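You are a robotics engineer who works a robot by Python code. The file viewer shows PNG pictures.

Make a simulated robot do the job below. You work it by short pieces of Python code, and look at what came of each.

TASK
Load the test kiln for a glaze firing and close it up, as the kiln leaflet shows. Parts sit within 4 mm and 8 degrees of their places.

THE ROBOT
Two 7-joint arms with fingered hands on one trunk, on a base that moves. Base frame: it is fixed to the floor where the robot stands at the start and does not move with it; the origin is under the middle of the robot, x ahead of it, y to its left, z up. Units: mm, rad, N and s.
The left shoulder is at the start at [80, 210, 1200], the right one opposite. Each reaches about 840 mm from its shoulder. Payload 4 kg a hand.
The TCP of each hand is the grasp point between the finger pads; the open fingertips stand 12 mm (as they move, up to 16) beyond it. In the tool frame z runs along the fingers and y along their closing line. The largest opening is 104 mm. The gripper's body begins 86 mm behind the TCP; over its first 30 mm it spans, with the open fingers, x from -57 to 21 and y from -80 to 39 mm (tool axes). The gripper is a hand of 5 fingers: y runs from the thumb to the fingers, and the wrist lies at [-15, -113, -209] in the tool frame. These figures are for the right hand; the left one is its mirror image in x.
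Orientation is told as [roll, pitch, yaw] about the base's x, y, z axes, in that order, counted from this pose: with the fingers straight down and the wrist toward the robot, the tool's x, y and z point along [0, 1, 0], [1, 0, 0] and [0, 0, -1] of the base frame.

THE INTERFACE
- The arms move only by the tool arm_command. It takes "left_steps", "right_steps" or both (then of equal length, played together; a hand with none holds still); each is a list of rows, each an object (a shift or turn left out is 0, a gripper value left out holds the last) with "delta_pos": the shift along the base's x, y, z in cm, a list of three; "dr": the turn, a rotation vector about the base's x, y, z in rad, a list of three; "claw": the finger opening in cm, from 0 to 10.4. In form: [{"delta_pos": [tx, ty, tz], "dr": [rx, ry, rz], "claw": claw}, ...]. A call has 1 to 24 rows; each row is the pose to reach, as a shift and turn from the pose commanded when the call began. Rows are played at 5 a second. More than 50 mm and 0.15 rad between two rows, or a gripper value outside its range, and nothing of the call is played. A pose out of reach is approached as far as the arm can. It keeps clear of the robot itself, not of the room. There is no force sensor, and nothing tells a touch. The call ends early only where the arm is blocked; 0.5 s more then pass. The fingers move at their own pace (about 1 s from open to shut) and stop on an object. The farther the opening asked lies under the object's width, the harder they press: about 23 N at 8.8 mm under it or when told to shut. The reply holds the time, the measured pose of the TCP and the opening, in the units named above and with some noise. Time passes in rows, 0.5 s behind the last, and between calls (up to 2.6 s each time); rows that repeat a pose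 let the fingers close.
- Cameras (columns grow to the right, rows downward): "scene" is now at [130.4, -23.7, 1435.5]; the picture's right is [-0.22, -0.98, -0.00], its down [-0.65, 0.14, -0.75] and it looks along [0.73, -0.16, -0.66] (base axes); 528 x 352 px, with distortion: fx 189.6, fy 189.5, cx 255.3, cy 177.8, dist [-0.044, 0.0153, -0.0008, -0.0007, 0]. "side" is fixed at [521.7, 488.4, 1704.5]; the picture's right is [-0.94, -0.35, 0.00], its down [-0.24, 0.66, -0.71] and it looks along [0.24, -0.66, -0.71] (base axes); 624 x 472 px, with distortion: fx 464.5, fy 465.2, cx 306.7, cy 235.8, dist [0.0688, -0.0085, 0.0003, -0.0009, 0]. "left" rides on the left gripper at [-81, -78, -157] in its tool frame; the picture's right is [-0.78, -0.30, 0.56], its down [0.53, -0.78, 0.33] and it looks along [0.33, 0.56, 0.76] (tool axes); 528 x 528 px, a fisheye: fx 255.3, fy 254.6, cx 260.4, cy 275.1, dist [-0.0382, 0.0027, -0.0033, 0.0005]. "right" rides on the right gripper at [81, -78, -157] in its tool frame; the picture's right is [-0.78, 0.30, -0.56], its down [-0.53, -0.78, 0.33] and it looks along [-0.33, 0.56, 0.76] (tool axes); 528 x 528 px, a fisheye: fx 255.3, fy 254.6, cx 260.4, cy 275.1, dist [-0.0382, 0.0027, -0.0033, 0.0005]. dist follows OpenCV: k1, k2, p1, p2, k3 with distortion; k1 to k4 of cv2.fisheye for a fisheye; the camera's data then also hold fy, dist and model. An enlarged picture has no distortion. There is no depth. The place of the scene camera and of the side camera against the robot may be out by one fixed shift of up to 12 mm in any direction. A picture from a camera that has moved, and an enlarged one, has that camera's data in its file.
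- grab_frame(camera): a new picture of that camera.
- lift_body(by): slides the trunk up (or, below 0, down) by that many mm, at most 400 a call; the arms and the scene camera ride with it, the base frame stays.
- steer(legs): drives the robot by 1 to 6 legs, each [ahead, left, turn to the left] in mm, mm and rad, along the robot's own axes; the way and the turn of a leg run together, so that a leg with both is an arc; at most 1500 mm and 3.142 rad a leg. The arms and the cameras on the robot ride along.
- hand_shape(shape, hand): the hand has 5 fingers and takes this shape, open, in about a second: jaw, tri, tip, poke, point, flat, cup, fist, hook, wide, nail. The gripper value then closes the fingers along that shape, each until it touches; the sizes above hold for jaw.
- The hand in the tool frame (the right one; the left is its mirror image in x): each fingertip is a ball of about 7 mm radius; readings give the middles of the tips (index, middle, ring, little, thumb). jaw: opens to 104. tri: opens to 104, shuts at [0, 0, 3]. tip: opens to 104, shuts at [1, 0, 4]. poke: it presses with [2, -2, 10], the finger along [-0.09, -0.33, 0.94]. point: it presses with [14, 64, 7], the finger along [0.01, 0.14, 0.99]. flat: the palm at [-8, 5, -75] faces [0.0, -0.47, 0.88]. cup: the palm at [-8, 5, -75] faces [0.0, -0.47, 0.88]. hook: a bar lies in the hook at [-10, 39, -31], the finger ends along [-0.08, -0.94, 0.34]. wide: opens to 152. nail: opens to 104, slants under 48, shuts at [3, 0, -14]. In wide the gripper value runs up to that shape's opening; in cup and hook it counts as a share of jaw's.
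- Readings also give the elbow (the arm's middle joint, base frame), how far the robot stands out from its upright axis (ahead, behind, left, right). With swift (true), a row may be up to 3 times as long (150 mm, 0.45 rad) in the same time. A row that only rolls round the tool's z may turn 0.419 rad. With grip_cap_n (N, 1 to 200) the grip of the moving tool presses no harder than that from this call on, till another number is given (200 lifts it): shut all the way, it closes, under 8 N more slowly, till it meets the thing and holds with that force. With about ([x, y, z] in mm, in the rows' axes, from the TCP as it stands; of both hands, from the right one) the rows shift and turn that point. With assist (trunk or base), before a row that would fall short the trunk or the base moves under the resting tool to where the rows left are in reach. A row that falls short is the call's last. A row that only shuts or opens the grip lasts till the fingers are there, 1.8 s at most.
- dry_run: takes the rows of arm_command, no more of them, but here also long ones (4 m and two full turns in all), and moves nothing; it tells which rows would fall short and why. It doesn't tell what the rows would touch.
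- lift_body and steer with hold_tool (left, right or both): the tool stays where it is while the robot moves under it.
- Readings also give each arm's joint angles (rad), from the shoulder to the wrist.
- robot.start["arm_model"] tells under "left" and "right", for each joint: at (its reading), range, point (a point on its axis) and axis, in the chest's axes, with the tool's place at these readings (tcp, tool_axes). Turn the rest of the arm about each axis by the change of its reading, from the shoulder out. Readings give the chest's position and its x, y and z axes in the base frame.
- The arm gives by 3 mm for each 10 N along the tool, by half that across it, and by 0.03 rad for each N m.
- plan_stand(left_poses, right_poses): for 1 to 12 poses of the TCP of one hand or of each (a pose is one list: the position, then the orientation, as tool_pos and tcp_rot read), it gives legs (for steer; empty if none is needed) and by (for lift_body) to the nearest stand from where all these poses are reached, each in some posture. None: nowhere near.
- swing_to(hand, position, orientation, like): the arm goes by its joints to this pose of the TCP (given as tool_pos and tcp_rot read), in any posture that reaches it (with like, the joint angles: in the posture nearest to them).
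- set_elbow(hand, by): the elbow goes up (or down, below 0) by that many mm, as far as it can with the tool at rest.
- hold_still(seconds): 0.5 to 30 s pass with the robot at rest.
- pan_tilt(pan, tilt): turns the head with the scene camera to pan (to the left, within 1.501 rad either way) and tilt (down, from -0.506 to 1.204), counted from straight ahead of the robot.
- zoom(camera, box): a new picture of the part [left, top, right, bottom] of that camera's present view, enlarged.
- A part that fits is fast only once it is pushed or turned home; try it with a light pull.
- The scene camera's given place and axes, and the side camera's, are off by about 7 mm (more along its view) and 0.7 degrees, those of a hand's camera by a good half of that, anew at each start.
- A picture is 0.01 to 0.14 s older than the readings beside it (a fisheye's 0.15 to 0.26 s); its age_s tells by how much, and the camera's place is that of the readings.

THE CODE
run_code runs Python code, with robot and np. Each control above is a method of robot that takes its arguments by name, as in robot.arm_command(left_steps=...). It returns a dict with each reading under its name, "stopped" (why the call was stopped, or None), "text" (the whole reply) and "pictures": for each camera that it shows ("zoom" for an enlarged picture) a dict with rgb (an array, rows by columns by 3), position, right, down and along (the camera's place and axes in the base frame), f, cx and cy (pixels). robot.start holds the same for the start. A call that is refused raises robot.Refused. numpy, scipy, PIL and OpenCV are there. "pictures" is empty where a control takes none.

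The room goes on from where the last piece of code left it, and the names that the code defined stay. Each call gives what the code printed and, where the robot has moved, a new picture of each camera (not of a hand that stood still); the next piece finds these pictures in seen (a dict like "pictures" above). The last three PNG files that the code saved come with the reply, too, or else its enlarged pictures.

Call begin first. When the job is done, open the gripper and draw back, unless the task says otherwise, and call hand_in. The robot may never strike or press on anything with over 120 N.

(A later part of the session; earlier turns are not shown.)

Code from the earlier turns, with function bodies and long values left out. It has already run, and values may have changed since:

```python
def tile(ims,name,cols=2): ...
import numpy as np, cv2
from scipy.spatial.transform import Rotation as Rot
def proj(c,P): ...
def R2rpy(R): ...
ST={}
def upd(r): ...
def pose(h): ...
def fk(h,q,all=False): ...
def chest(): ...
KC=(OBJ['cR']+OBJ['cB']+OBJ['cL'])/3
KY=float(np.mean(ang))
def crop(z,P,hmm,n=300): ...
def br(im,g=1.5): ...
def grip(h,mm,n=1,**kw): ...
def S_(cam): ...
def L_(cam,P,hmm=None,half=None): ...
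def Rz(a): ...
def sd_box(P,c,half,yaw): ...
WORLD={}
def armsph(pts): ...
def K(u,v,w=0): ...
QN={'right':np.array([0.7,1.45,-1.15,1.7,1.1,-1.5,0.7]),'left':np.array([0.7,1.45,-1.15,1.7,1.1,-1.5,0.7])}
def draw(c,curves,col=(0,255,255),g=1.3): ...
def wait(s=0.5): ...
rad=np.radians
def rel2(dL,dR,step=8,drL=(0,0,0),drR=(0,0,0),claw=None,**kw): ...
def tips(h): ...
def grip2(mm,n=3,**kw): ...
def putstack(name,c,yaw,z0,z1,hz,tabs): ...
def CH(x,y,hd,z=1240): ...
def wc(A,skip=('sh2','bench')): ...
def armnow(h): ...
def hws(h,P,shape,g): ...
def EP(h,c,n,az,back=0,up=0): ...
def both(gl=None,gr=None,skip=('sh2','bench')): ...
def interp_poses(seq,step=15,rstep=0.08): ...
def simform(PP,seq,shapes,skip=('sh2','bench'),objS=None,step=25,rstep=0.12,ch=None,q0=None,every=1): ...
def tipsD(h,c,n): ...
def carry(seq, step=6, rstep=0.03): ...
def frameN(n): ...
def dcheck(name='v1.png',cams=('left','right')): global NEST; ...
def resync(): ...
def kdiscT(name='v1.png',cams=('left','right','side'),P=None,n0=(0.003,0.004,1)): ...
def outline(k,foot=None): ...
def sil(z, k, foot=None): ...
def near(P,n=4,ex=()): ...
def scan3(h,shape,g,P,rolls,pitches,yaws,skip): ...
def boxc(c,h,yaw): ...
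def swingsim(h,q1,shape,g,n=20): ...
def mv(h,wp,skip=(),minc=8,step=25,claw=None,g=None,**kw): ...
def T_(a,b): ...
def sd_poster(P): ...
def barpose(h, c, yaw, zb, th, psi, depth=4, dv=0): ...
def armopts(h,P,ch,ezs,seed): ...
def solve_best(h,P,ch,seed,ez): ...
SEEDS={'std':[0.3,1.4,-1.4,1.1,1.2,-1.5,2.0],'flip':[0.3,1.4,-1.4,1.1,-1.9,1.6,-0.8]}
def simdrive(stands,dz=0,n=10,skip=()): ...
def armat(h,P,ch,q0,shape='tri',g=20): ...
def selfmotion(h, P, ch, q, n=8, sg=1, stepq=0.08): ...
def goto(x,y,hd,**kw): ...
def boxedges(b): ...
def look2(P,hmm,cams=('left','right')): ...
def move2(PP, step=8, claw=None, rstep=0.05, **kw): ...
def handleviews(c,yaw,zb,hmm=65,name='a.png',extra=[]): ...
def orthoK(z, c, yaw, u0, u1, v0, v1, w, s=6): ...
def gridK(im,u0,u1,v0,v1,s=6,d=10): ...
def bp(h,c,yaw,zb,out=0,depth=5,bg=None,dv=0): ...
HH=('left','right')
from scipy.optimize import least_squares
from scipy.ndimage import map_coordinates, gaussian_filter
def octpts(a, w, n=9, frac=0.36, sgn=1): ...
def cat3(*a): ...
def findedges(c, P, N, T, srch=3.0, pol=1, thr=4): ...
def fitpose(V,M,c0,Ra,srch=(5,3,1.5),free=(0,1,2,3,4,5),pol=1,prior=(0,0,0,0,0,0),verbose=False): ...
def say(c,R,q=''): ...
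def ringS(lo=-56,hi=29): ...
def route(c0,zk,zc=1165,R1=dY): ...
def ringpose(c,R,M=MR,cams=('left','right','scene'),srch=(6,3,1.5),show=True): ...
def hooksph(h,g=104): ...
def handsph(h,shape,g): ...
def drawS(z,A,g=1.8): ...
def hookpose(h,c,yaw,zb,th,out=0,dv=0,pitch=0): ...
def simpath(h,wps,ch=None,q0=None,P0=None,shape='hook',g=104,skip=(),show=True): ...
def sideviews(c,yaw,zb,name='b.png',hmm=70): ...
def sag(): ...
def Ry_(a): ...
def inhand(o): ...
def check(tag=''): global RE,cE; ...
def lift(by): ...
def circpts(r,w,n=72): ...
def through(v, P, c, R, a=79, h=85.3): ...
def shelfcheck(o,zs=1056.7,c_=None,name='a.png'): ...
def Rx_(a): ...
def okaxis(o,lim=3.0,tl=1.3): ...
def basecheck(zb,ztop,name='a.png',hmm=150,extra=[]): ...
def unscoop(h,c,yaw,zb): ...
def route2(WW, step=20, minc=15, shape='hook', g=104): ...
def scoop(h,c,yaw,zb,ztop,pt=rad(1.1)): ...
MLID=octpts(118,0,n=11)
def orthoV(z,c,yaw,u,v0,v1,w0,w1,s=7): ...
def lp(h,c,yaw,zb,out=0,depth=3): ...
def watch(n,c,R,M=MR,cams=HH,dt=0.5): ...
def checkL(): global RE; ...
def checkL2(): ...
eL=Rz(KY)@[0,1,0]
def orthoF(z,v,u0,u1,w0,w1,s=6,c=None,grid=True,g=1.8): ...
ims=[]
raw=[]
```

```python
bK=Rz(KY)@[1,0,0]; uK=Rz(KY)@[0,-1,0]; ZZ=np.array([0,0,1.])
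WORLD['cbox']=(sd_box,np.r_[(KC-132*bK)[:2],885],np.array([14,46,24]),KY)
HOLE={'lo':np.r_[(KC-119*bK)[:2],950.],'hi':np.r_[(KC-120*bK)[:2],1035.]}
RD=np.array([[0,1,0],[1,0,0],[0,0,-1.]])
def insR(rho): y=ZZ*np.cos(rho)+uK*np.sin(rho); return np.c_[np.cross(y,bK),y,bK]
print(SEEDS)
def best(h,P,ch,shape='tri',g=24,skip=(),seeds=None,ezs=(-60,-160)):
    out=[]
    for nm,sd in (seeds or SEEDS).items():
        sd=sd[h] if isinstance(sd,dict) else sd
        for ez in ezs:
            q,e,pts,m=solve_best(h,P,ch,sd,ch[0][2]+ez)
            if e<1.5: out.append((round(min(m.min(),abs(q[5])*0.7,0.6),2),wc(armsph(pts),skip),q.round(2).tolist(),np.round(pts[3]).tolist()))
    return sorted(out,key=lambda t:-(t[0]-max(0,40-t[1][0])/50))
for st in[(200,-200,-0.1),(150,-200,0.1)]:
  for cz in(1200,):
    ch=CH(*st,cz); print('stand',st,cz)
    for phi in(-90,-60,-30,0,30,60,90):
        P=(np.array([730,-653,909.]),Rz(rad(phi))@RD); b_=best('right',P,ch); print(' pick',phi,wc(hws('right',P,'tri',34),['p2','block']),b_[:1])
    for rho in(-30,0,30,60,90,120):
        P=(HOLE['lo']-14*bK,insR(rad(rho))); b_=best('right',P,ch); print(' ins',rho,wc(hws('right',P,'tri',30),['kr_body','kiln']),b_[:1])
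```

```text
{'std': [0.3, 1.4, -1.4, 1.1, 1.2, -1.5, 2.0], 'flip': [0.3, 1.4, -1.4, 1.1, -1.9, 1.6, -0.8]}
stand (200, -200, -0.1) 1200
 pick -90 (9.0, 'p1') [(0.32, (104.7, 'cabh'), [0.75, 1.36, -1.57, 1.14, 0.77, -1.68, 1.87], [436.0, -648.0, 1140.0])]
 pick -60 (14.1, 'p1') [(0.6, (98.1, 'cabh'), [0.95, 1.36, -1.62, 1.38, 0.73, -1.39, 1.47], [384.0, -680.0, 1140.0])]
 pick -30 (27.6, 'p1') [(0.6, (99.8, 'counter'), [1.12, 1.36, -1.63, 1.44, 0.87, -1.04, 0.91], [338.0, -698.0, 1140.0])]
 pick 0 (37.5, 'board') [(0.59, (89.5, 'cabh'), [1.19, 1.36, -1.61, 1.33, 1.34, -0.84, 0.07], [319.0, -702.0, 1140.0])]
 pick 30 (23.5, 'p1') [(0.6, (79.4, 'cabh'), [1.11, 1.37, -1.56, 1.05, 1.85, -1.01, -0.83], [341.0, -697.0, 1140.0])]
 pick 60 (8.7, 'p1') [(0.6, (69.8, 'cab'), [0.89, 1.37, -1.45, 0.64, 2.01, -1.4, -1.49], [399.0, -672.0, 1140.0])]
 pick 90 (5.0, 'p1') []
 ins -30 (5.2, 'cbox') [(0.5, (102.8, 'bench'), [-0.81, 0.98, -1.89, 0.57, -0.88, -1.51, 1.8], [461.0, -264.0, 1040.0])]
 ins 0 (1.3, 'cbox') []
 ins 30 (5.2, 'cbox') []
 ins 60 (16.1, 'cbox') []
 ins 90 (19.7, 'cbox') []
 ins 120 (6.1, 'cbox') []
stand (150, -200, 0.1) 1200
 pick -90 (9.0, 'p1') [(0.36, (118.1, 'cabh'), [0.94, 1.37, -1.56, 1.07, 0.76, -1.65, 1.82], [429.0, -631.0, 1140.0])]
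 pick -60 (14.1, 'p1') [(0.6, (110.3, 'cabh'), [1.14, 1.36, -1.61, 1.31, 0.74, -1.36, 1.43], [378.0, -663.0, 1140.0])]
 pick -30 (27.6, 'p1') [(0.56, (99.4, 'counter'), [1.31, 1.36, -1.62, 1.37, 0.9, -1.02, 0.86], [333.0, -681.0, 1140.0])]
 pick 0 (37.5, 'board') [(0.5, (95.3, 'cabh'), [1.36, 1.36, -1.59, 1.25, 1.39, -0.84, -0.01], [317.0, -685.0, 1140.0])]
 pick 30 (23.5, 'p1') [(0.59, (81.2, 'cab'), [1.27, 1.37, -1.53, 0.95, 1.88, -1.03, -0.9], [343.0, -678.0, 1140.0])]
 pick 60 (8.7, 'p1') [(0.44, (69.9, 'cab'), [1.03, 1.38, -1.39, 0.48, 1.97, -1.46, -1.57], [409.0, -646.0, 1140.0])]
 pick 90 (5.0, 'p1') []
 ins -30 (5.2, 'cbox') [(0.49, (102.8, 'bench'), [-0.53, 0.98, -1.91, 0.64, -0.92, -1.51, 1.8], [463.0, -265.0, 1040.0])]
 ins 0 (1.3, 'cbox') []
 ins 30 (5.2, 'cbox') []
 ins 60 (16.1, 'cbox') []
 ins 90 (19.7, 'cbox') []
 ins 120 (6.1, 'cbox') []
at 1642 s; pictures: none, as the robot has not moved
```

```python
SD={'std':[0.3,1.4,-1.4,1.1,1.2,-1.5,2.0],'flip':[0.3,1.4,-1.4,1.1,-1.9,1.6,-0.8],'s2':[0.,1.0,-1.2,1.4,0,-1.2,0.5],'f2':[0,1.0,-1.2,1.4,0,1.2,0.],'s3':[0.,1.0,-1.2,1.4,-1,-1.2,1.5],'f3':[0.,1.0,-1.2,1.4,2,1.2,-1.]}
def uniq(L):
    o=[]
    for t in L:
        if all(np.sign(t[2][5])!=np.sign(u[2][5]) for u in o): o.append(t)
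    return o
for st,cz in[((200,-150,0.6),1150),((120,60,0.1),1150),((150,-50,0.4),1150)]:
    ch=CH(*st,cz); print('right stand',st,cz)
    for rho in(-60,-40,50,70,90):
        P=(HOLE['lo']-14*bK,insR(rad(rho))); print(' ins',rho,uniq(best('right',P,ch,seeds=SD,ezs=(-120,))))
for st,cz in[((100,-200,0.0),1150),((150,-200,-0.2),1150)]:
    ch=CH(*st,cz); print('left stand',st,cz)
    for rho in(-50,-70,-90):
        P=(HOLE['lo']-14*bK,insR(rad(rho))); print(' ins',rho,uniq(best('left',P,ch,seeds=SD,ezs=(-120,))))
```

```text
right stand (200, -150, 0.6) 1150
 ins -60 [(0.32, (70.4, 'board'), [0.52, 1.11, -2.25, 1.8, -0.96, -1.68, 0.89], [656.0, -272.0, 1030.0]), (0.3, (105.4, 'board'), [1.16, -0.65, -1.09, 1.8, -0.95, 0.43, -0.73], [212.0, -194.0, 916.0])]
 ins -40 [(0.19, (104.3, 'bench'), [1.48, -0.97, -0.96, 1.64, -1.15, 0.96, -0.49], [208.0, -93.0, 989.0]), (0.07, (56.5, 'board'), [0.37, 1.11, -2.29, 1.64, -0.96, -1.94, 1.25], [652.0, -230.0, 1030.0])]
 ins 50 [(0.02, (103.0, 'bench'), [-0.39, 0.49, -0.64, 1.05, -1.67, -1.99, 2.49], [462.0, -179.0, 879.0]), (0.02, (103.1, 'bench'), [-0.38, 0.49, -0.64, 1.05, 1.47, 1.99, -0.65], [462.0, -179.0, 879.0])]
 ins 70 [(0.02, (108.9, 'bench'), [-0.62, 0.53, -0.28, 1.04, -1.65, -1.99, 2.79], [434.0, -153.0, 882.0]), (0.02, (109.0, 'bench'), [-0.62, 0.53, -0.28, 1.04, 1.5, 1.99, -0.36], [434.0, -153.0, 882.0])]
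 ins 90 [(0.02, (123.4, 'bench'), [-0.71, 0.58, -0.13, 1.08, 1.6, 1.99, -0.1], [422.0, -136.0, 889.0])]
right stand (120, 60, 0.1) 1150
 ins -60 [(0.41, (105.3, 'board'), [0.79, 1.12, -2.16, 1.69, 1.72, 0.97, -1.82], [418.0, -328.0, 1030.0]), (0.4, (105.3, 'board'), [0.79, 1.12, -2.16, 1.69, -1.42, -0.97, 1.33], [419.0, -327.0, 1030.0])]
 ins -40 [(0.35, (104.3, 'bench'), [1.12, 0.01, -1.39, 1.57, -0.29, 0.5, -0.47], [201.0, -149.0, 851.0]), (0.33, (104.2, 'bench'), [0.64, 1.11, -2.24, 1.57, -1.38, -1.33, 1.64], [446.0, -293.0, 1030.0])]
 ins 50 [(0.02, (103.0, 'bench'), [0.12, 0.86, -1.78, 1.27, -0.95, -1.99, 2.78], [447.0, -164.0, 958.0]), (0.02, (103.1, 'bench'), [0.12, 0.86, -1.78, 1.27, 2.19, 1.99, -0.36], [447.0, -164.0, 958.0])]
 ins 70 [(0.02, (109.0, 'bench'), [0.05, 0.8, -1.57, 1.29, -0.9, -1.98, 2.98], [433.0, -150.0, 941.0]), (0.02, (109.0, 'bench'), [0.06, 0.81, -1.59, 1.29, 2.27, 1.99, -0.15], [436.0, -150.0, 945.0])]
 ins 90 [(0.02, (123.5, 'bench'), [-1.17, 0.43, 0.55, 1.36, -1.74, -1.29, 2.98], [241.0, -33.0, 870.0]), (0.02, (123.3, 'bench'), [-0.29, 1.55, -2.43, 1.36, -2.41, 1.99, 0.95], [500.0, -38.0, 1161.0])]
right stand (150, -50, 0.4) 1150
 ins -60 [(0.32, (105.4, 'board'), [1.11, -0.41, -1.05, 1.81, -1.24, 0.45, -0.19], [193.0, -141.0, 879.0]), (0.3, (97.9, 'board'), [0.77, 1.11, -2.26, 1.81, -1.17, -1.33, 1.03], [553.0, -326.0, 1030.0])]
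 ins -40 [(0.25, (84.7, 'board'), [0.6, 1.11, -2.31, 1.67, -1.18, -1.65, 1.39], [569.0, -280.0, 1030.0]), (0.25, (84.8, 'board'), [0.6, 1.11, -2.31, 1.67, 1.96, 1.65, -1.75], [569.0, -280.0, 1030.0])]
 ins 50 [(0.02, (103.0, 'bench'), [0.07, 0.58, -1.33, 1.22, -1.36, -1.99, 2.56], [461.0, -177.0, 898.0]), (0.02, (103.1, 'bench'), [0.07, 0.58, -1.33, 1.22, 1.78, 1.99, -0.58], [461.0, -177.0, 898.0])]
 ins 70 [(0.02, (108.9, 'bench'), [-0.12, 0.55, -1.03, 1.23, -1.32, -1.99, 2.8], [439.0, -154.0, 889.0]), (0.02, (109.0, 'bench'), [-0.12, 0.55, -1.03, 1.23, 1.82, 1.99, -0.34], [439.0, -154.0, 889.0])]
 ins 90 [(0.02, (124.1, 'bench'), [-0.72, 0.44, -0.06, 1.28, -1.57, -1.74, 2.98], [351.0, -114.0, 871.0]), (0.02, (123.4, 'bench'), [-0.24, 0.55, -0.83, 1.28, 1.93, 1.99, -0.1], [429.0, -137.0, 888.0])]
left stand (100, -200, 0.0) 1150
 ins -50 [(0.6, (103.5, 'bench'), [1.02, 0.49, -1.66, 1.47, 1.6, 1.28, -0.32], [236.0, 143.0, 886.0]), (0.02, (103.4, 'bench'), [0.79, 0.98, -2.08, 1.47, -0.96, -1.77, 2.98], [345.0, 205.0, 992.0])]
 ins -70 [(0.27, (104.4, 'board'), [0.79, 0.91, -1.92, 1.55, 2.28, 1.74, -0.02], [334.0, 195.0, 970.0]), (0.02, (104.5, 'board'), [0.88, 0.66, -1.73, 1.55, -1.13, -1.53, 2.98], [282.0, 168.0, 915.0])]
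 ins -90 [(0.2, (113.6, 'board'), [0.72, 1.04, -1.92, 1.63, 2.63, 1.81, 0.27], [362.0, 198.0, 1003.0]), (0.02, (113.7, 'board'), [0.77, 0.39, -1.32, 1.63, -1.15, -1.32, 2.98], [243.0, 102.0, 871.0])]
left stand (150, -200, -0.2) 1150
 ins -50 [(0.16, (103.4, 'bench'), [-1.53, -0.67, 0.9, 1.74, -1.47, -1.53, 2.84], [284.0, 189.0, 923.0]), (0.07, (103.3, 'bench'), [1.8, -0.75, -0.89, 1.74, -0.69, 0.7, 1.09], [259.0, -223.0, 940.0])]
 ins -70 [(0.15, (104.5, 'board'), [1.72, -0.79, -0.95, 1.83, -0.37, 0.45, 1.02], [240.0, -228.0, 948.0]), (0.02, (104.5, 'board'), [1.52, 0.66, -2.17, 1.83, -1.24, -1.61, 2.98], [300.0, 182.0, 919.0])]
 ins -90 [(0.2, (113.6, 'board'), [1.6, -0.72, -1.06, 1.93, 0.83, 0.29, 0.13], [215.0, -206.0, 930.0]), (0.02, (113.8, 'board'), [1.85, 0.34, -2.18, 1.93, -1.25, -1.33, 2.98], [243.0, 102.0, 871.0])]
at 1642 s; pictures: none, as the robot has not moved
```

```python
import time
t0=time.time()
SD2={k:SD[k] for k in('std','flip','f3')}; SD2['l']=[1.0,0.5,-1.66,1.47,1.6,1.28,-0.32]
res=[]
for h,stands,sg in(('right',[(120,150,0.2),(120,120,0.5),(60,150,0.1),(180,100,0.5)],1),('left',[(100,-200,0.0),(60,-150,0.1),(120,-220,0.2)],-1)):
  for st in stands:
    for cz in(1150,):
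      ch=CH(*st,cz)
      for rho in(50,70,90):
        for tau in(0,20):
            # tau: the hand comes from above
            R=insR(sg*rad(rho))@Ry_(-sg*rad(tau)); P=(HOLE['lo']-11*bK-R[:,2]*3.5,R)
            b_=best(h,P,ch,seeds=SD2,ezs=(-120,-260))
            if b_: res.append((h,st,rho,tau,round(R[2,2],2),wc(hws(h,P,'tri',30),['kr_body','kiln']),b_[0]))
for r_ in sorted(res,key=lambda t:-t[6][0])[:30]: print(r_)
print(time.time()-t0)
```

```text
('right', (120, 150, 0.2), 50, 0, 0.0, (11.9, 'cbox'), (0.6, (103.6, 'bench'), [0.75, -0.01, -1.16, 1.56, 1.11, 1.1, -0.35], [219.0, -49.0, 851.0]))
('right', (120, 150, 0.2), 70, 0, 0.0, (20.9, 'cbox'), (0.6, (109.5, 'bench'), [0.75, 0.21, -1.42, 1.61, 1.58, 1.41, -0.32], [279.0, -87.0, 857.0]))
('right', (120, 120, 0.5), 50, 0, 0.0, (11.9, 'cbox'), (0.6, (103.6, 'bench'), [0.98, -0.32, -0.89, 1.69, 0.77, 0.95, -0.17], [188.0, 10.0, 869.0]))
('right', (120, 120, 0.5), 50, 20, -0.26, (17.0, 'cbox'), (0.6, (111.1, 'bench'), [0.8, -0.04, -1.09, 1.76, 1.39, 1.38, -0.89], [263.0, -36.0, 851.0]))
('right', (120, 120, 0.5), 70, 0, 0.0, (20.9, 'cbox'), (0.6, (109.5, 'bench'), [1.03, -0.28, -1.06, 1.75, 1.12, 1.04, -0.21], [201.0, 5.0, 864.0]))
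('right', (120, 120, 0.5), 90, 0, 0.0, (20.1, 'cbox'), (0.6, (123.8, 'bench'), [0.93, -0.14, -1.13, 1.83, 1.52, 1.25, -0.22], [236.0, -22.0, 854.0]))
('right', (180, 100, 0.5), 50, 0, 0.0, (11.9, 'cbox'), (0.6, (103.6, 'bench'), [0.73, -0.45, -0.78, 1.76, 0.73, 1.09, -0.21], [206.0, -27.0, 886.0]))
('right', (180, 100, 0.5), 50, 20, -0.26, (17.0, 'cbox'), (0.6, (111.1, 'bench'), [0.95, -0.37, -1.19, 1.82, 1.07, 1.29, -0.8], [236.0, -12.0, 873.0]))
('right', (180, 100, 0.5), 70, 0, 0.0, (20.9, 'cbox'), (0.6, (109.5, 'bench'), [0.82, -0.44, -0.96, 1.81, 0.98, 1.15, -0.17], [213.0, -18.0, 883.0]))
('right', (180, 100, 0.5), 70, 20, -0.32, (25.5, 'cbox'), (0.6, (134.2, 'bench'), [1.14, -0.51, -1.33, 1.93, 1.21, 1.2, -0.72], [217.0, 29.0, 890.0]))
('right', (180, 100, 0.5), 90, 0, 0.0, (20.1, 'cbox'), (0.6, (123.8, 'bench'), [0.89, -0.41, -1.12, 1.89, 1.25, 1.21, -0.14], [223.0, -13.0, 879.0]))
('left', (100, -200, 0.0), 50, 0, 0.0, (11.9, 'cbox'), (0.6, (103.9, 'bench'), [1.02, 0.47, -1.65, 1.48, 1.58, 1.26, -0.32], [232.0, 139.0, 883.0]))
('left', (100, -200, 0.0), 70, 0, 0.0, (20.9, 'cbox'), (0.6, (104.9, 'board'), [0.89, 0.38, -1.45, 1.55, 1.74, 1.26, -0.24], [231.0, 108.0, 870.0]))
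('left', (100, -200, 0.0), 90, 0, 0.0, (20.1, 'cbox'), (0.6, (114.0, 'board'), [0.77, 0.38, -1.32, 1.63, 1.99, 1.32, -0.16], [242.0, 100.0, 870.0]))
('left', (60, -150, 0.1), 50, 0, 0.0, (11.9, 'cbox'), (0.6, (103.9, 'bench'), [0.36, 0.54, -1.22, 1.2, 1.63, 1.32, -0.32], [242.0, 151.0, 890.0]))
('left', (60, -150, 0.1), 70, 0, 0.0, (20.9, 'cbox'), (0.6, (104.9, 'board'), [0.25, 0.55, -1.1, 1.26, 1.84, 1.38, -0.2], [251.0, 136.0, 890.0]))
('left', (60, -150, 0.1), 90, 0, 0.0, (20.1, 'cbox'), (0.6, (114.0, 'board'), [0.17, 0.56, -0.98, 1.34, 2.05, 1.4, -0.09], [256.0, 125.0, 890.0]))
('left', (120, -220, 0.2), 50, 0, 0.0, (11.9, 'cbox'), (0.6, (103.9, 'bench'), [0.71, 0.52, -1.55, 1.4, 1.63, 1.25, -0.29], [230.0, 134.0, 890.0]))
('left', (120, -220, 0.2), 70, 0, 0.0, (20.9, 'cbox'), (0.6, (104.9, 'board'), [0.62, 0.53, -1.47, 1.47, 1.88, 1.33, -0.19], [242.0, 126.0, 890.0]))
('left', (120, -220, 0.2), 90, 0, 0.0, (20.1, 'cbox'), (0.6, (114.0, 'board'), [0.54, 0.54, -1.37, 1.56, 2.12, 1.37, -0.09], [251.0, 119.0, 890.0]))
('right', (60, 150, 0.1), 50, 0, 0.0, (11.9, 'cbox'), (0.59, (103.6, 'bench'), [0.46, 0.53, -1.38, 1.3, 1.67, 1.42, -0.37], [290.0, -120.0, 890.0]))
('left', (120, -220, 0.2), 50, 20, -0.26, (17.0, 'cbox'), (0.57, (99.4, 'board'), [0.47, 0.54, -1.33, 1.48, 1.92, 1.43, -0.78], [260.0, 111.0, 890.0]))
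('left', (60, -150, 0.1), 50, 20, -0.26, (17.0, 'cbox'), (0.56, (99.4, 'board'), [0.09, 0.56, -0.91, 1.25, 1.83, 1.44, -0.77], [260.0, 112.0, 890.0]))
('left', (60, -150, 0.1), 70, 20, -0.32, (25.5, 'cbox'), (0.55, (121.1, 'board'), [0.02, 0.57, -0.77, 1.35, 2.04, 1.46, -0.69], [263.0, 100.0, 890.0]))
('left', (100, -200, 0.0), 50, 20, -0.26, (17.0, 'cbox'), (0.54, (99.4, 'board'), [0.73, 0.49, -1.42, 1.56, 1.89, 1.47, -0.8], [268.0, 119.0, 884.0]))
('left', (60, -150, 0.1), 90, 20, -0.34, (25.4, 'cbox'), (0.54, (151.1, 'board'), [-0.02, 0.58, -0.64, 1.45, 2.26, 1.47, -0.61], [265.0, 93.0, 890.0]))
('left', (120, -220, 0.2), 70, 20, -0.32, (25.5, 'cbox'), (0.54, (121.1, 'board'), [0.41, 0.55, -1.21, 1.58, 2.16, 1.47, -0.69], [266.0, 104.0, 890.0]))
('right', (60, 150, 0.1), 70, 0, 0.0, (20.9, 'cbox'), (0.52, (109.5, 'bench'), [0.34, 0.54, -1.26, 1.35, 1.87, 1.49, -0.23], [297.0, -104.0, 890.0]))
('right', (180, 100, 0.5), 90, 20, -0.34, (25.4, 'cbox'), (0.52, (156.6, 'kr_body'), [1.22, -0.51, -1.43, 2.05, 1.48, 1.23, -0.71], [223.0, 38.0, 890.0]))
('right', (60, 150, 0.1), 90, 0, 0.0, (20.1, 'cbox'), (0.48, (123.8, 'bench'), [0.26, 0.54, -1.14, 1.43, 2.07, 1.53, -0.09], [301.0, -91.0, 890.0]))
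69.76960110664368
at 1642 s; pictures: none, as the robot has not moved
```

```python
for st in[(230,-200,-0.6),(200,-200,-0.8),(280,-200,-0.5)]:
  for cz in(1200,):
    ch=CH(*st,cz); print('stand',st,cz)
    for phi in(-45,-20,5,30):
        P=(np.array([730,-653,909.]),Rz(rad(phi))@RD); print(' pick',phi,wc(hws('left',P,'tri',34),['p2','block']),uniq(best('left',P,ch,ezs=(-100,))))
print(QN,ST['left_joint angles'],ST['right_joint angles'],ST['robot x, y, heading'])
```

```text
stand (230, -200, -0.6) 1200
 pick -45 (20.4, 'p1') [(0.6, (156.7, 'p1'), [-0.23, 1.26, -1.07, 0.63, 0.6, -1.07, 0.68], [618.0, -265.0, 1100.0]), (0.32, (156.6, 'p1'), [-0.23, 1.26, -1.07, 0.63, -2.54, 1.07, -2.46], [618.0, -265.0, 1100.0])]
 pick -20 (32.6, 'p1') [(0.38, (162.6, 'cab'), [-0.42, 1.3, -0.92, 0.41, 0.31, -1.23, 1.1], [576.0, -304.0, 1109.0]), (0.02, (162.7, 'cab'), [-0.42, 1.3, -0.91, 0.41, -2.84, 1.23, -2.04], [576.0, -304.0, 1108.0])]
 pick 5 (32.5, 'p1') []
 pick 30 (24.3, 'p1') []
stand (200, -200, -0.8) 1200
 pick -45 (20.4, 'p1') [(0.6, (156.7, 'p1'), [0.16, 1.25, -1.24, 0.87, 0.69, -1.11, 0.76], [643.0, -263.0, 1100.0]), (0.41, (156.6, 'p1'), [0.16, 1.25, -1.25, 0.87, -2.45, 1.11, -2.38], [643.0, -263.0, 1100.0])]
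 pick -20 (32.6, 'p1') [(0.6, (162.6, 'cab'), [-0.01, 1.26, -1.15, 0.73, 0.46, -1.33, 1.18], [614.0, -300.0, 1100.0]), (0.18, (162.6, 'cab'), [-0.01, 1.26, -1.15, 0.73, -2.68, 1.33, -1.96], [614.0, -300.0, 1100.0])]
 pick 5 (32.5, 'p1') [(0.29, (126.8, 'cab'), [-0.27, 1.32, -0.89, 0.33, 0.21, -1.45, 1.46], [557.0, -353.0, 1115.0]), (0.02, (126.9, 'cab'), [-0.26, 1.33, -0.98, 0.33, -2.84, 1.45, -1.66], [561.0, -352.0, 1120.0])]
 pick 30 (24.3, 'p1') []
stand (280, -200, -0.5) 1200
 pick -45 (20.4, 'p1') [(0.59, (156.7, 'p1'), [-0.41, 1.26, -1.06, 0.62, 0.56, -1.09, 0.75], [638.0, -263.0, 1100.0]), (0.28, (156.6, 'p1'), [-0.41, 1.26, -1.07, 0.62, -2.58, 1.09, -2.39], [638.0, -263.0, 1100.0])]
 pick -20 (32.6, 'p1') [(0.32, (162.6, 'cab'), [-0.61, 1.32, -0.92, 0.36, 0.29, -1.24, 1.15], [591.0, -302.0, 1114.0]), (0.02, (162.7, 'cab'), [-0.61, 1.32, -0.92, 0.36, -2.84, 1.24, -1.99], [591.0, -302.0, 1114.0])]
 pick 5 (32.5, 'p1') []
 pick 30 (24.3, 'p1') []
{'right': array([ 0.7,  1.4, -1.1,  1.7,  1.1, -1.5,  0.7]), 'left': array([ 0.7,  1.4, -1.1,  1.7,  1.1, -1.5,  0.7])} [1.63, 1.733, -1.801, 1.618, -1.506, 1.208, -1.314] [-0.288, 1.309, -1.236, 1.162, -2.128, 1.787, -0.351] [363.3, -209.2, -0.117]
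(h, q1, shape, g, n=20)
at 1642 s; pictures: none, as the robot has not moved
```

```python
simdrive([(100,-190,-0.1)],n=6)
goto(100,-190,-0.1)
both(skip=())
def fkw(h,q):
    cp,cR=chest(); P_,T_=fk(h,np.array(q,float))[:2]; return cp+cR@P_,cR@T_
qR=np.array([0.9,1.2,-1.4,1.9,0.9,-1.25,0.3]); qL=np.array([0.3,1.3,-1.2,1.3,0.75,-1.2,0.75])
for h,q_ in(('right',qR),('left',qL)):
    print(h,fkw(h,q_)[0].round(),fkw(h,q_)[1][:,2].round(2),swingsim(h,q_,'jaw',17))
    q0=np.array(ST[h+'_joint angles']); print([fkw(h,q0+(q_-q0)*f)[0].round().tolist() for f in np.linspace(0,1,7)])
```

```text
[ 319.4 -206.    -0.1] [(63.0, 'kr_h2L'), (60.7, 'kr_h2R')]
[ 275.5 -202.8   -0.1] [(77.5, 'kr_body'), (62.4, 'kr_body')]
[ 231.7 -199.6   -0.1] [(103.7, 'kr_body'), (81.1, 'kr_body')]
[ 187.8 -196.4   -0.1] [(135.0, 'kr_body'), (99.5, 'kr_body')]
[ 143.9 -193.2   -0.1] [(168.5, 'kr_body'), (119.9, 'kr_body')]
[ 100.  -190.    -0.1] [(203.3, 'kr_body'), (143.6, 'kr_body')]
base [104.9, -188.3, -0.108] None
pair 210 L (200.5, 'kr_body') (292.0, 'l3') R (143.0, 'kr_body') elbows [198.6, 306.7, 1498.4] [445.3, -372.1, 1361.9] chest 1444.8
right [ 588. -387. 1215.] [ 0.1 -0.1 -1. ] (126.1, 'cabh', 0.84, [710.0, -322.0, 1321.0])
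[[568.0, -66.0, 1193.0], [536.0, 9.0, 1242.0], [556.0, 21.0, 1362.0], [641.0, -57.0, 1454.0], [722.0, -192.0, 1438.0], [714.0, -317.0, 1328.0], [588.0, -387.0, 1215.0]]
left [ 743. -233. 1254.] [ 0.1 -0.1 -1. ] (109.3, 'kr_body', 0.16, [686.0, 116.0, 1274.0])
[[540.0, 264.0, 1192.0], [692.0, 109.0, 1280.0], [780.0, 10.0, 1401.0], [835.0, -28.0, 1471.0], [867.0, -58.0, 1446.0], [846.0, -130.0, 1352.0], [743.0, -233.0, 1254.0]]
at 1644 s; pictures: scene, right, left, side
```

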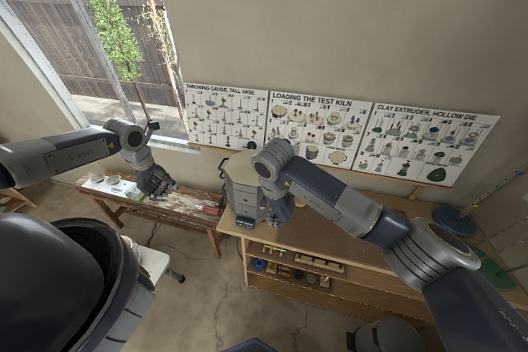

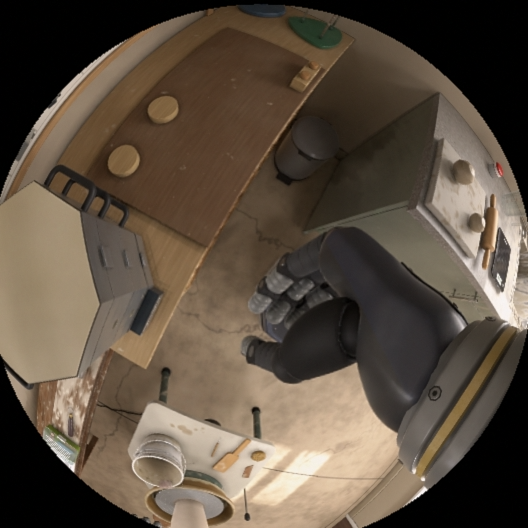

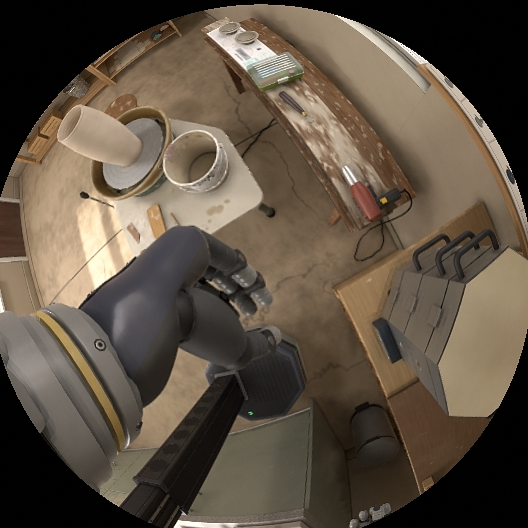

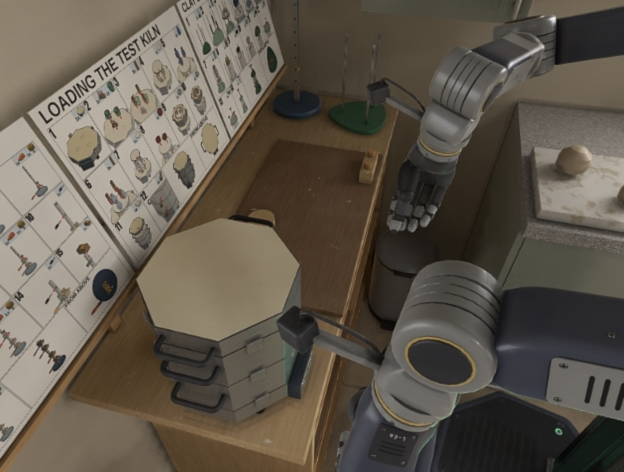

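```python
qR=np.array([1.3,1.15,-0.8,2.0,0.85,-1.75,0.2]); cp,cR_=chest()
print((fkw('right',qR)[0]-cp)@cR_,fkw('right',qR)[1][:,2].round(2),swingsim('right',qR,'jaw',17))
q0=np.array(ST['right_joint angles']); print([fkw('right',q0+(qR-q0)*f)[0].round().tolist() for f in np.linspace(0,1,7)])
def swing(h,q1,minc=60):
    p,R=fkw(h,q1); c_=swingsim(h,np.array(q1),ST[h+'_shape'],ST[h+'_finger_gap']); assert c_[0]>minc,c_
    r=upd(robot.swing_to(hand=h,position=[float(a) for a in p],orientation=[float(a) for a in R2rpy(R)],like=[float(a) for a in q1])); wait()
    print(h,r.get('stopped'),ST[h+'_joint angles'],pose(h)[0],ST[h+'_elbow'])
print(R2rpy(pose('right')[1]),ST['right_tcp_rot'])
swing('right',qR); both(skip=())
```

```text
[ 440.8 -412.1  -96.2] [ 0.1 -0.2 -1. ] (85.7, 'cabh', 1.0, [497.0, -641.0, 1349.0])
[[568.0, -66.0, 1193.0], [577.0, 2.0, 1295.0], [644.0, -58.0, 1485.0], [721.0, -264.0, 1606.0], [732.0, -496.0, 1580.0], [652.0, -629.0, 1461.0], [497.0, -641.0, 1349.0]]
[ 0.2  0.6 -1.5] [0.182, 0.556, -1.464]
right None [1.456, 1.353, -0.997, 2.014, 1.03, -1.573, 0.358] [ 497.3 -641.4 1349.4] [142.7, -695.8, 1368.4]
pair 296 L (199.7, 'kr_body') (292.0, 'l3') R (85.7, 'cabh') elbows [202.6, 309.8, 1500.6] [142.7, -695.8, 1368.4] chest 1443.8
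at 1651 s; pictures: scene, right, side
```

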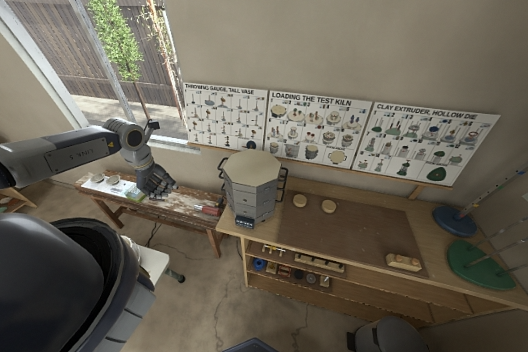

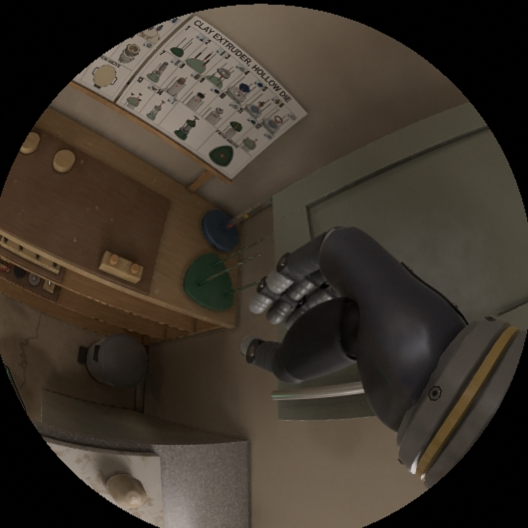

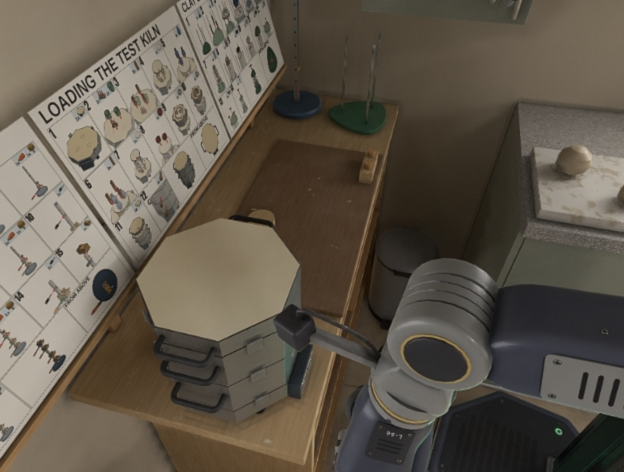

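```python
cp,cR_=chest(); p,R=pose('right')
tgt=(cp+cR_@[380,-270,-150],Rz(ST['robot x, y, heading'][2])@RD)
mv('right',[tgt],minc=60,step=25); print(ST['right_joint angles'],ST['right_elbow'])
qL=np.array([0.55,1.3,-1.2,1.45,0.85,-1.2,0.6]); print(fkw('left',qL)[0].round(),swingsim('left',qL,'jaw',17))
q0=np.array(ST['left_joint angles']); print([fkw('left',q0+(qL-q0)*f)[0].round().tolist() for f in np.linspace(0,1,7)])
swing('left',qL); both(skip=())
```

```text
clearance (93.7, 'cabh', [494.0, -631.0, 1345.0]) joint margin 0.28 q [1.36, 1.23, -1.07, 2.29, 1.15, -1.69, 0.68] elbow [ 168. -681. 1335.]
[1.361, 1.222, -1.066, 2.302, 1.141, -1.7, 0.689] [167.9, -680.5, 1333.5]
[ 742. -148. 1269.] (111.7, 'kr_body', 0.16, [678.0, 119.0, 1274.0])
[[542.0, 262.0, 1192.0], [684.0, 113.0, 1280.0], [767.0, 29.0, 1403.0], [819.0, 13.0, 1473.0], [849.0, 4.0, 1449.0], [833.0, -52.0, 1358.0], [742.0, -148.0, 1269.0]]
left None [0.56, 1.304, -1.203, 1.464, 0.859, -1.201, 0.6] [ 742.5 -149.9 1269.6] [453.2, 154.4, 1362.7]
pair 252 L (153.6, 'kr_body') (258.0, 'l2') R (205.5, 'cabh') elbows [453.2, 154.4, 1362.7] [166.4, -683.1, 1335.3] chest 1447.1
at 1658 s; pictures: scene, right, left, side
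```

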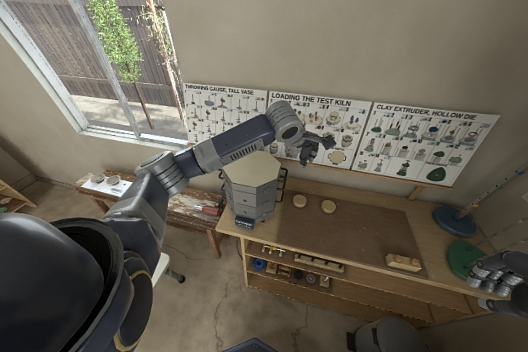

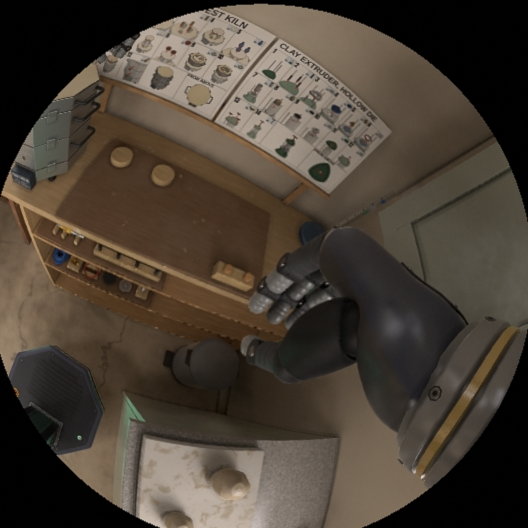

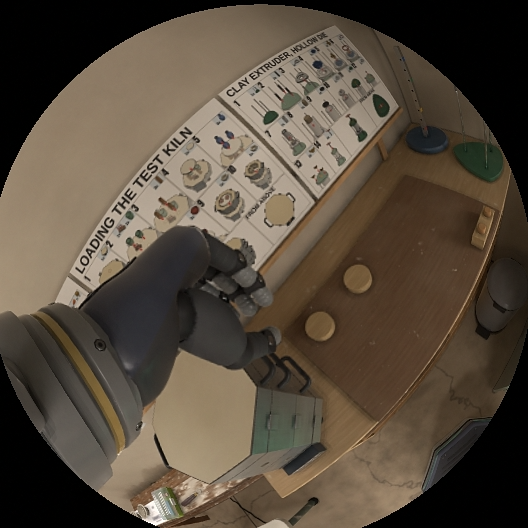

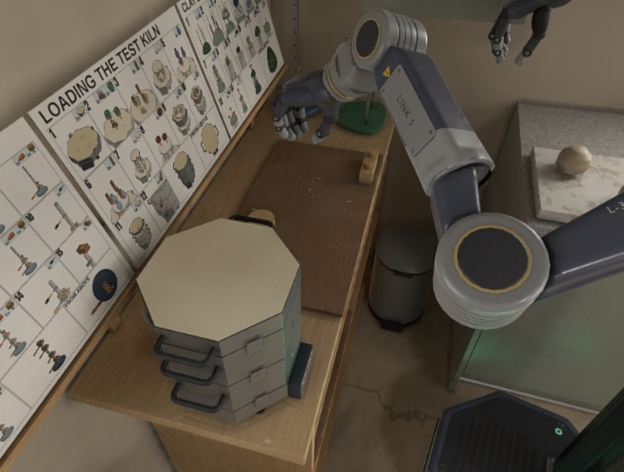

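```python
upd(robot.hand_shape(shape='tri',hand='left')); grip('left',36,n=3)
def simdrive2(stands,dz=0,n=8):
    x0,y0,h0=ST['robot x, y, heading']; AA={h:np.vstack([hws(h,pose(h),ST[h+'_shape'],ST[h+'_finger_gap']),armnow(h)]) for h in HH}
    prev=np.array([x0,y0,h0,0]); w={h:(1e9,'') for h in HH}
    for s in stands:
        s=np.array(s,float)
        for i in range(1,n+1):
            x,y,hd,dz=prev+(s-prev)*i/n
            for h,A in AA.items():
                B=A.copy(); B[:,:3]=(A[:,:3]-[x0,y0,0])@Rz(hd-h0).T+[x,y,dz]; w[h]=min(w[h],wc(B,()))
        prev=s
    print('drive clearance',w); return min(v[0] for v in w.values())
SB=(250,-195,-0.7)
assert simdrive2([(105,-188,-0.7,0),(105,-188,-0.7,-220),SB+(-220,)])>50
goto(105,-188,-0.7); r=upd(robot.lift_body(by=-220)); goto(*SB); both(skip=())
upd(robot.pan_tilt(pan=0.0,tilt=0.8))
```

```text
drive clearance {'left': (-0.3, 'kr_h2R'), 'right': (75.6, 'counter')}
Traceback (most recent call last):
  File "code240", line 14, in <module>
    assert simdrive2([(105,-188,-0.7,0),(105,-188,-0.7,-220),SB+(-220,)])>50
           ^^^^^^^^^^^^^^^^^^^^^^^^^^^^^^^^^^^^^^^^^^^^^^^^^^^^^^^^^^^^^^^^^
AssertionError
at 1661 s; pictures: scene, left, side
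```

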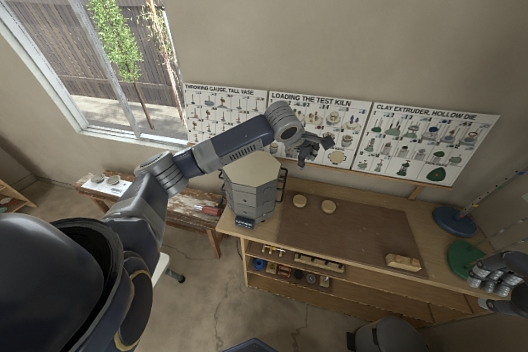

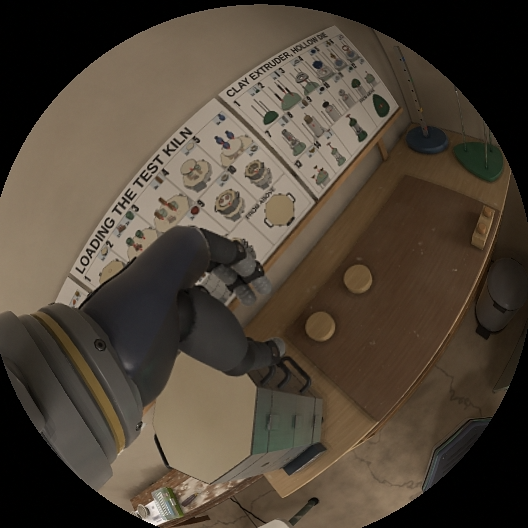

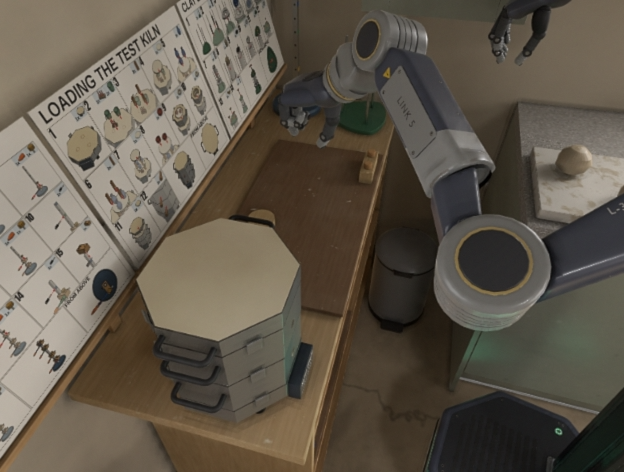

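```python
SB=(215,-200,-0.8); PHI=rad(-45); CZB=1230
def relpose(P,st,cz):
    x0,y0,h0=ST['robot x, y, heading']; M=Rz(h0-st[2]); return (M@(P[0]-[st[0],st[1],0])+[x0,y0,ST['chest position'][2]-cz],M@P[1])
Ph=(np.array([728,-640,1000.]),Rz(PHI)@RD)
mv('left',[relpose(Ph,SB,CZB)],minc=50); print(ST['left_joint angles'],ST['left_elbow'])
dz=CZB-ST['chest position'][2]
assert simdrive2([(105,-188,-0.8,0),(105,-188,-0.8,dz),SB+(dz,)])>45
goto(105,-188,-0.8); r=upd(robot.lift_body(by=dz)); goto(*SB); both(skip=())
upd(robot.pan_tilt(pan=0.1,tilt=0.8))
```

```text
clearance (143.1, 'kr_h2R', [781.0, -201.0, 1217.0]) joint margin 0.75 q [0.21, 1.35, -1.25, 1.04, 0.76, -1.26, 0.81] elbow [ 493.   63. 1375.]
[0.218, 1.337, -1.239, 1.063, 0.731, -1.274, 0.824] [488.6, 67.4, 1373.4]
drive clearance {'left': (76.6, 'p2'), 'right': (78.3, 'counter')}
base [99.9, -187.6, -0.801] None
base [215.9, -198.8, -0.799] None
pair 242 L (77.1, 'p2') (247.0, 'l2') R (79.5, 'counter') elbows [674.8, -253.2, 1158.2] [-53.0, -621.8, 1121.1] chest 1232.8
at 1671 s; pictures: scene, right, left, side
```

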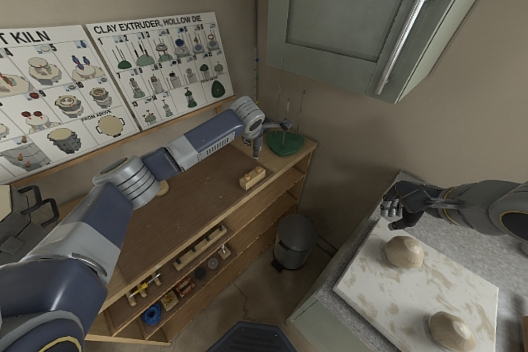

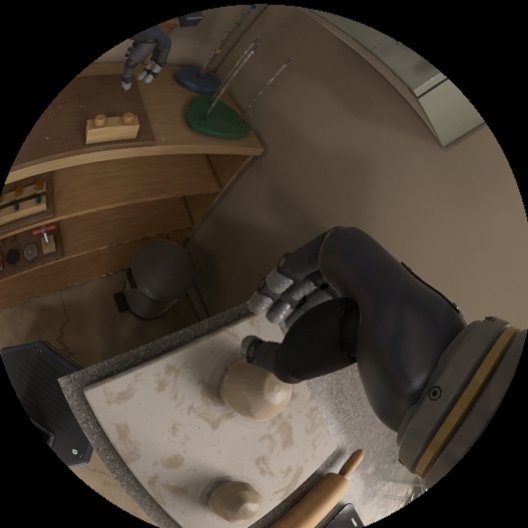

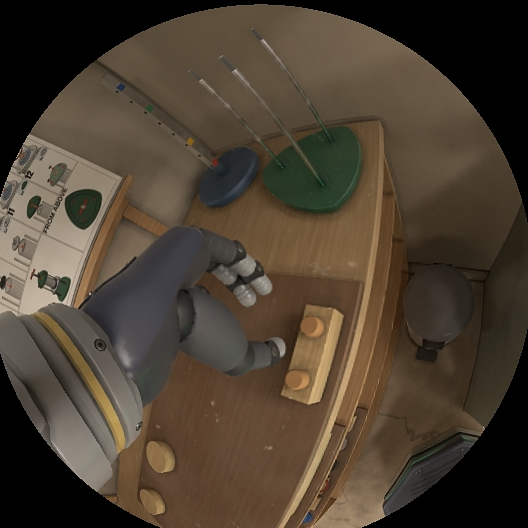

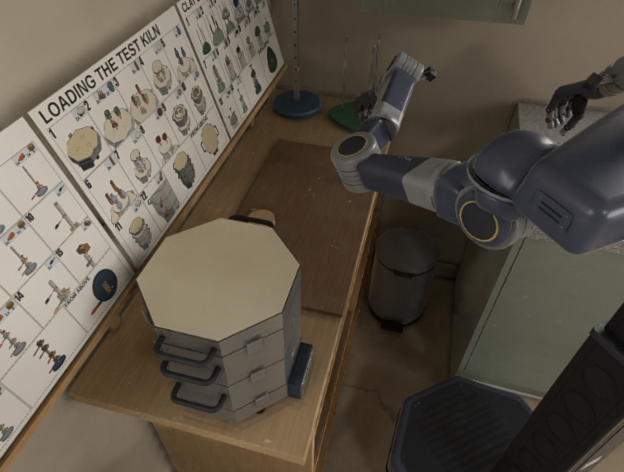

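```python
def plugcur(top,a,rh=11.5,lh=18,rs=8,ls=0):
    Fr=frameN(-np.array(a)); t=np.linspace(0,2*np.pi,40); C=np.c_[np.cos(t),np.sin(t),0*t]@Fr.T
    cur=[top+(rh-2)*C,top+a*3+rh*C,top+a*lh+rh*C]
    if ls: cur+=[top+a*(lh+ls)+rs*C]
    return cur
PT={'p1':np.array([726,-596,914.]),'p2':np.array([730.3,-653.4,914.])}
ims=[]; ZV={}
for cam in('left','scene','side','right'):
    S_(cam)
    for k in PT:
        z=L_(cam,PT[k]-[0,0,6],22); ZV[cam,k]=z; z=crop(z,PT[k]-[0,0,6],22,400); ims.append(draw(z,plugcur(PT[k],-ZZ),g=1.7))
tile(ims,'a.png',4)
```

```text
at 1671 s; pictures: a.png
```

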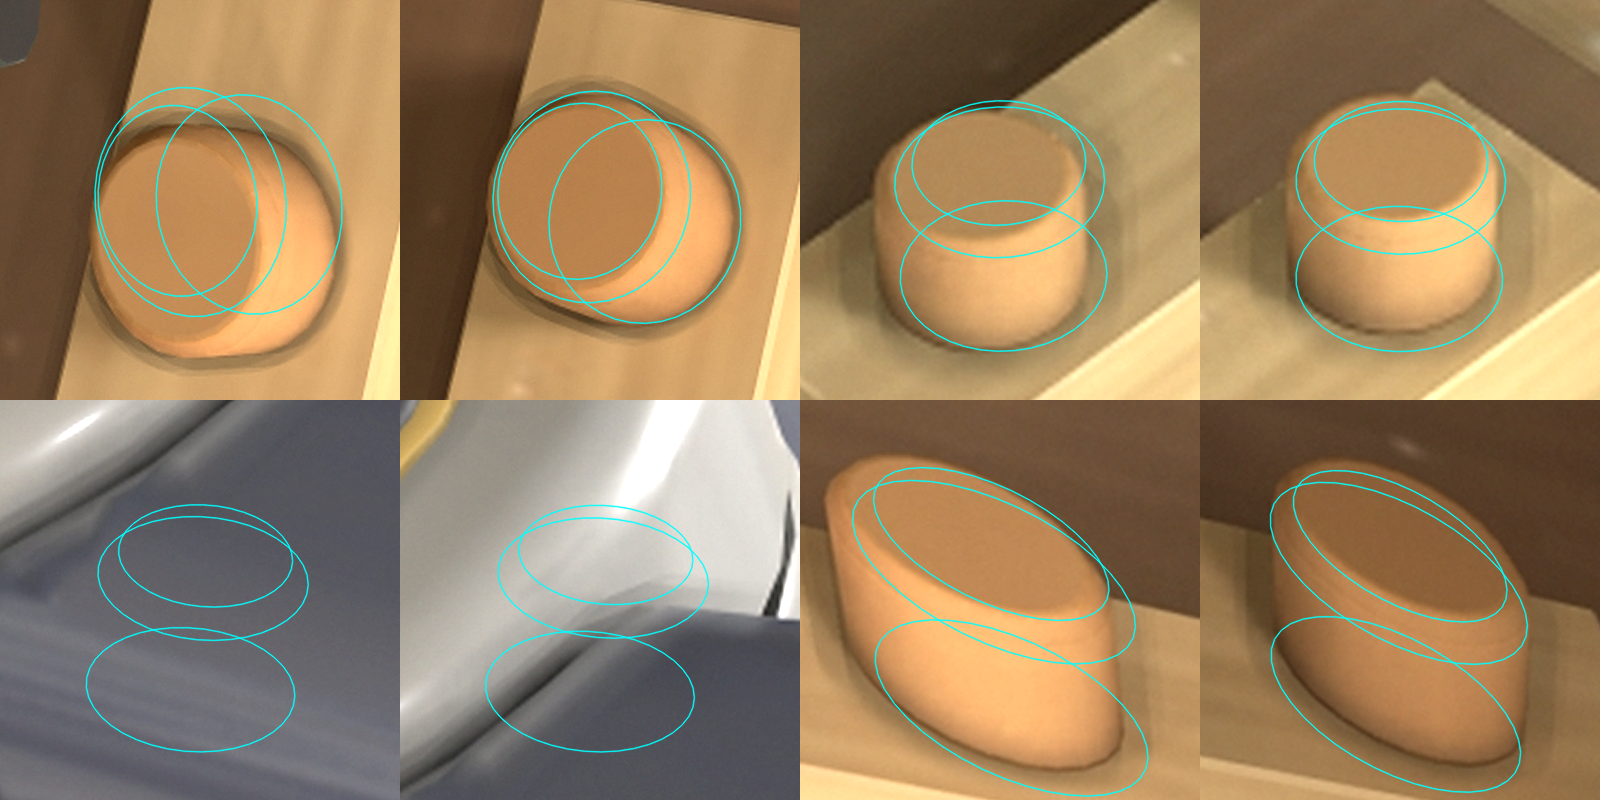

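```python
def arc(s0,r0,rad_,a0,a1,n=7):
    # profile points (s,r,alpha) round a fillet whose centre is (s0,r0); alpha: the normal's lean along the axis
    return [(s0+rad_*np.sin(a),r0+rad_*np.cos(a),a) for a in np.radians(np.linspace(a0,a1,n))]
HEAD=arc(2.2,9.3,2.2,-85,0,18)+[(s,11.5,0) for s in np.linspace(3,15,7)]+arc(15.5,11,0.5,0,85,18)
def silh(z,top,a,prof):
    C=z['position']; P=[];N=[];T=[]; d=C-top; da=d@a; e1=d-da*a; dr=np.linalg.norm(e1); e1/=dr; e2=np.cross(a,e1)
    for s,r,al in prof:
        cs=(r*np.cos(al)-(da-s)*np.sin(al))/(dr*np.cos(al))
        if abs(cs)>=1: continue
        for sg in(-1,1):
            rd=cs*e1+sg*np.sqrt(1-cs*cs)*e2; p=top+s*a+r*rd; n=np.cos(al)*rd+np.sin(al)*a; t=np.cross(n,p-C); P.append(p);N.append(n);T.append(t/np.linalg.norm(t))
    return np.array(P),np.array(N),np.array(T)
def findcol(c,P,N,T,srch):
    # strongest colour edge along each normal
    g=c.get('_c')
    if g is None: g=c['_c']=[gaussian_filter(c['rgb'][...,k].astype(float),1.0) for k in range(3)]
    uv=proj(c,P); n=proj(c,P+N)-uv; t=proj(c,P+T)-uv; pm=np.linalg.norm(t,axis=1); t/=pm[:,None]; n2=np.c_[-t[:,1],t[:,0]]; pm=(n2*n).sum(1); n=n2*np.sign(pm)[:,None]; pm=abs(pm)
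    out=uv.copy(); ok=np.zeros(len(P),bool); H,W=g[0].shape
    for i in range(len(P)):
        r=max(2,srch*pm[i]); s=np.arange(-r-1,r+1.01,0.5)
        if not(r+3<uv[i,0]<W-r-3 and r+3<uv[i,1]<H-r-3): continue
        pr=np.array([np.mean([map_coordinates(gk,[uv[i,1]+s*n[i,1]+k*t[i,1],uv[i,0]+s*n[i,0]+k*t[i,0]],order=1) for k in(-2,0,2)],0) for gk in g])
        d=np.linalg.norm(pr[:,4:]-pr[:,:-4],axis=0); j=d.argmax()
        if 0<j<len(d)-1 and d[j]>5: out[i]=uv[i]+n[i]*s[j+2]; ok[i]=True
    return out,n,ok,pm
def fitrev(V,top,a,prof,srch=(4,2,1,0.7),free=(0,1,2),prior=(0.02,0.02,0.02,0.02,0.02),piv=8):
    top=np.array(top,float); a=np.array(a,float); free=list(free)
    for sr in srch:
        Fr=frameN(a) if a[2]>-0.9 else np.diag([1.,-1,-1]); obs=[]
        for c in V: M=silh(c,top,a,prof); obs.append((M[0],)+findcol(c,*M,sr))
        def tf(x): return Rot.from_rotvec(Fr[:,:2]@x[3:]/30).as_matrix()
        pv=top+piv*a
        def res(y):
            x=np.zeros(5); x[free]=y; Rm=tf(x)
            return np.concatenate([((proj(c,(P[ok]-pv)@Rm.T+pv+x[:3])-o[ok])*n[ok]).sum(1)/pm[ok] for c,(P,o,n,ok,pm) in zip(V,obs) if ok.any()]+[x*np.array(prior)])
        s=least_squares(res,np.zeros(len(free)),loss='cauchy',f_scale=0.25); x=np.zeros(5); x[free]=s.x; Rm=tf(x); a=Rm@a; top=pv+x[:3]-piv*a
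    r=abs(s.fun[:-5]); return top,a,(int((r<0.4).sum()),len(r))
def drawrev(z,top,a,prof,g=1.7):
    im=br(z,g).copy()
    for u,v in proj(z,silh(z,top,a,prof)[0]): cv2.circle(im,(int(u*16),int(v*16)),20,(0,255,255),-1,cv2.LINE_AA,4)
    return im
ims=[]
for k,p0 in(('p1',[725.6,-592.5,915]),('p2',[731,-653.2,915])):
    t_,a_,q_=fitrev([ZV[c,k] for c in('left','scene','right')],p0,-ZZ,HEAD,srch=(2.5,1.5,1)); print(k,t_.round(1),q_)
    t2,a_,q_=fitrev([ZV['left',k]],np.r_[t_[:2],915],-ZZ,HEAD,srch=(2,1,0.7),free=(0,1)); print('  left only',t2.round(1),q_); PT[k]=t_
    ims+=[drawrev(crop(ZV[c,k],t_-[0,0,8],20,400),t_,a_,HEAD) for c in('left','scene','right')]
tile(ims,'a.png',3)
```

```text
p1 [ 725.  -592.4  914.6] (71, 109)
  left only [ 724.2 -592.6  915. ] (34, 35)
p2 [ 732.5 -653.9  913.1] (90, 122)
  left only [ 729.9 -652.7  915. ] (35, 35)
at 1671 s; pictures: a.png
```

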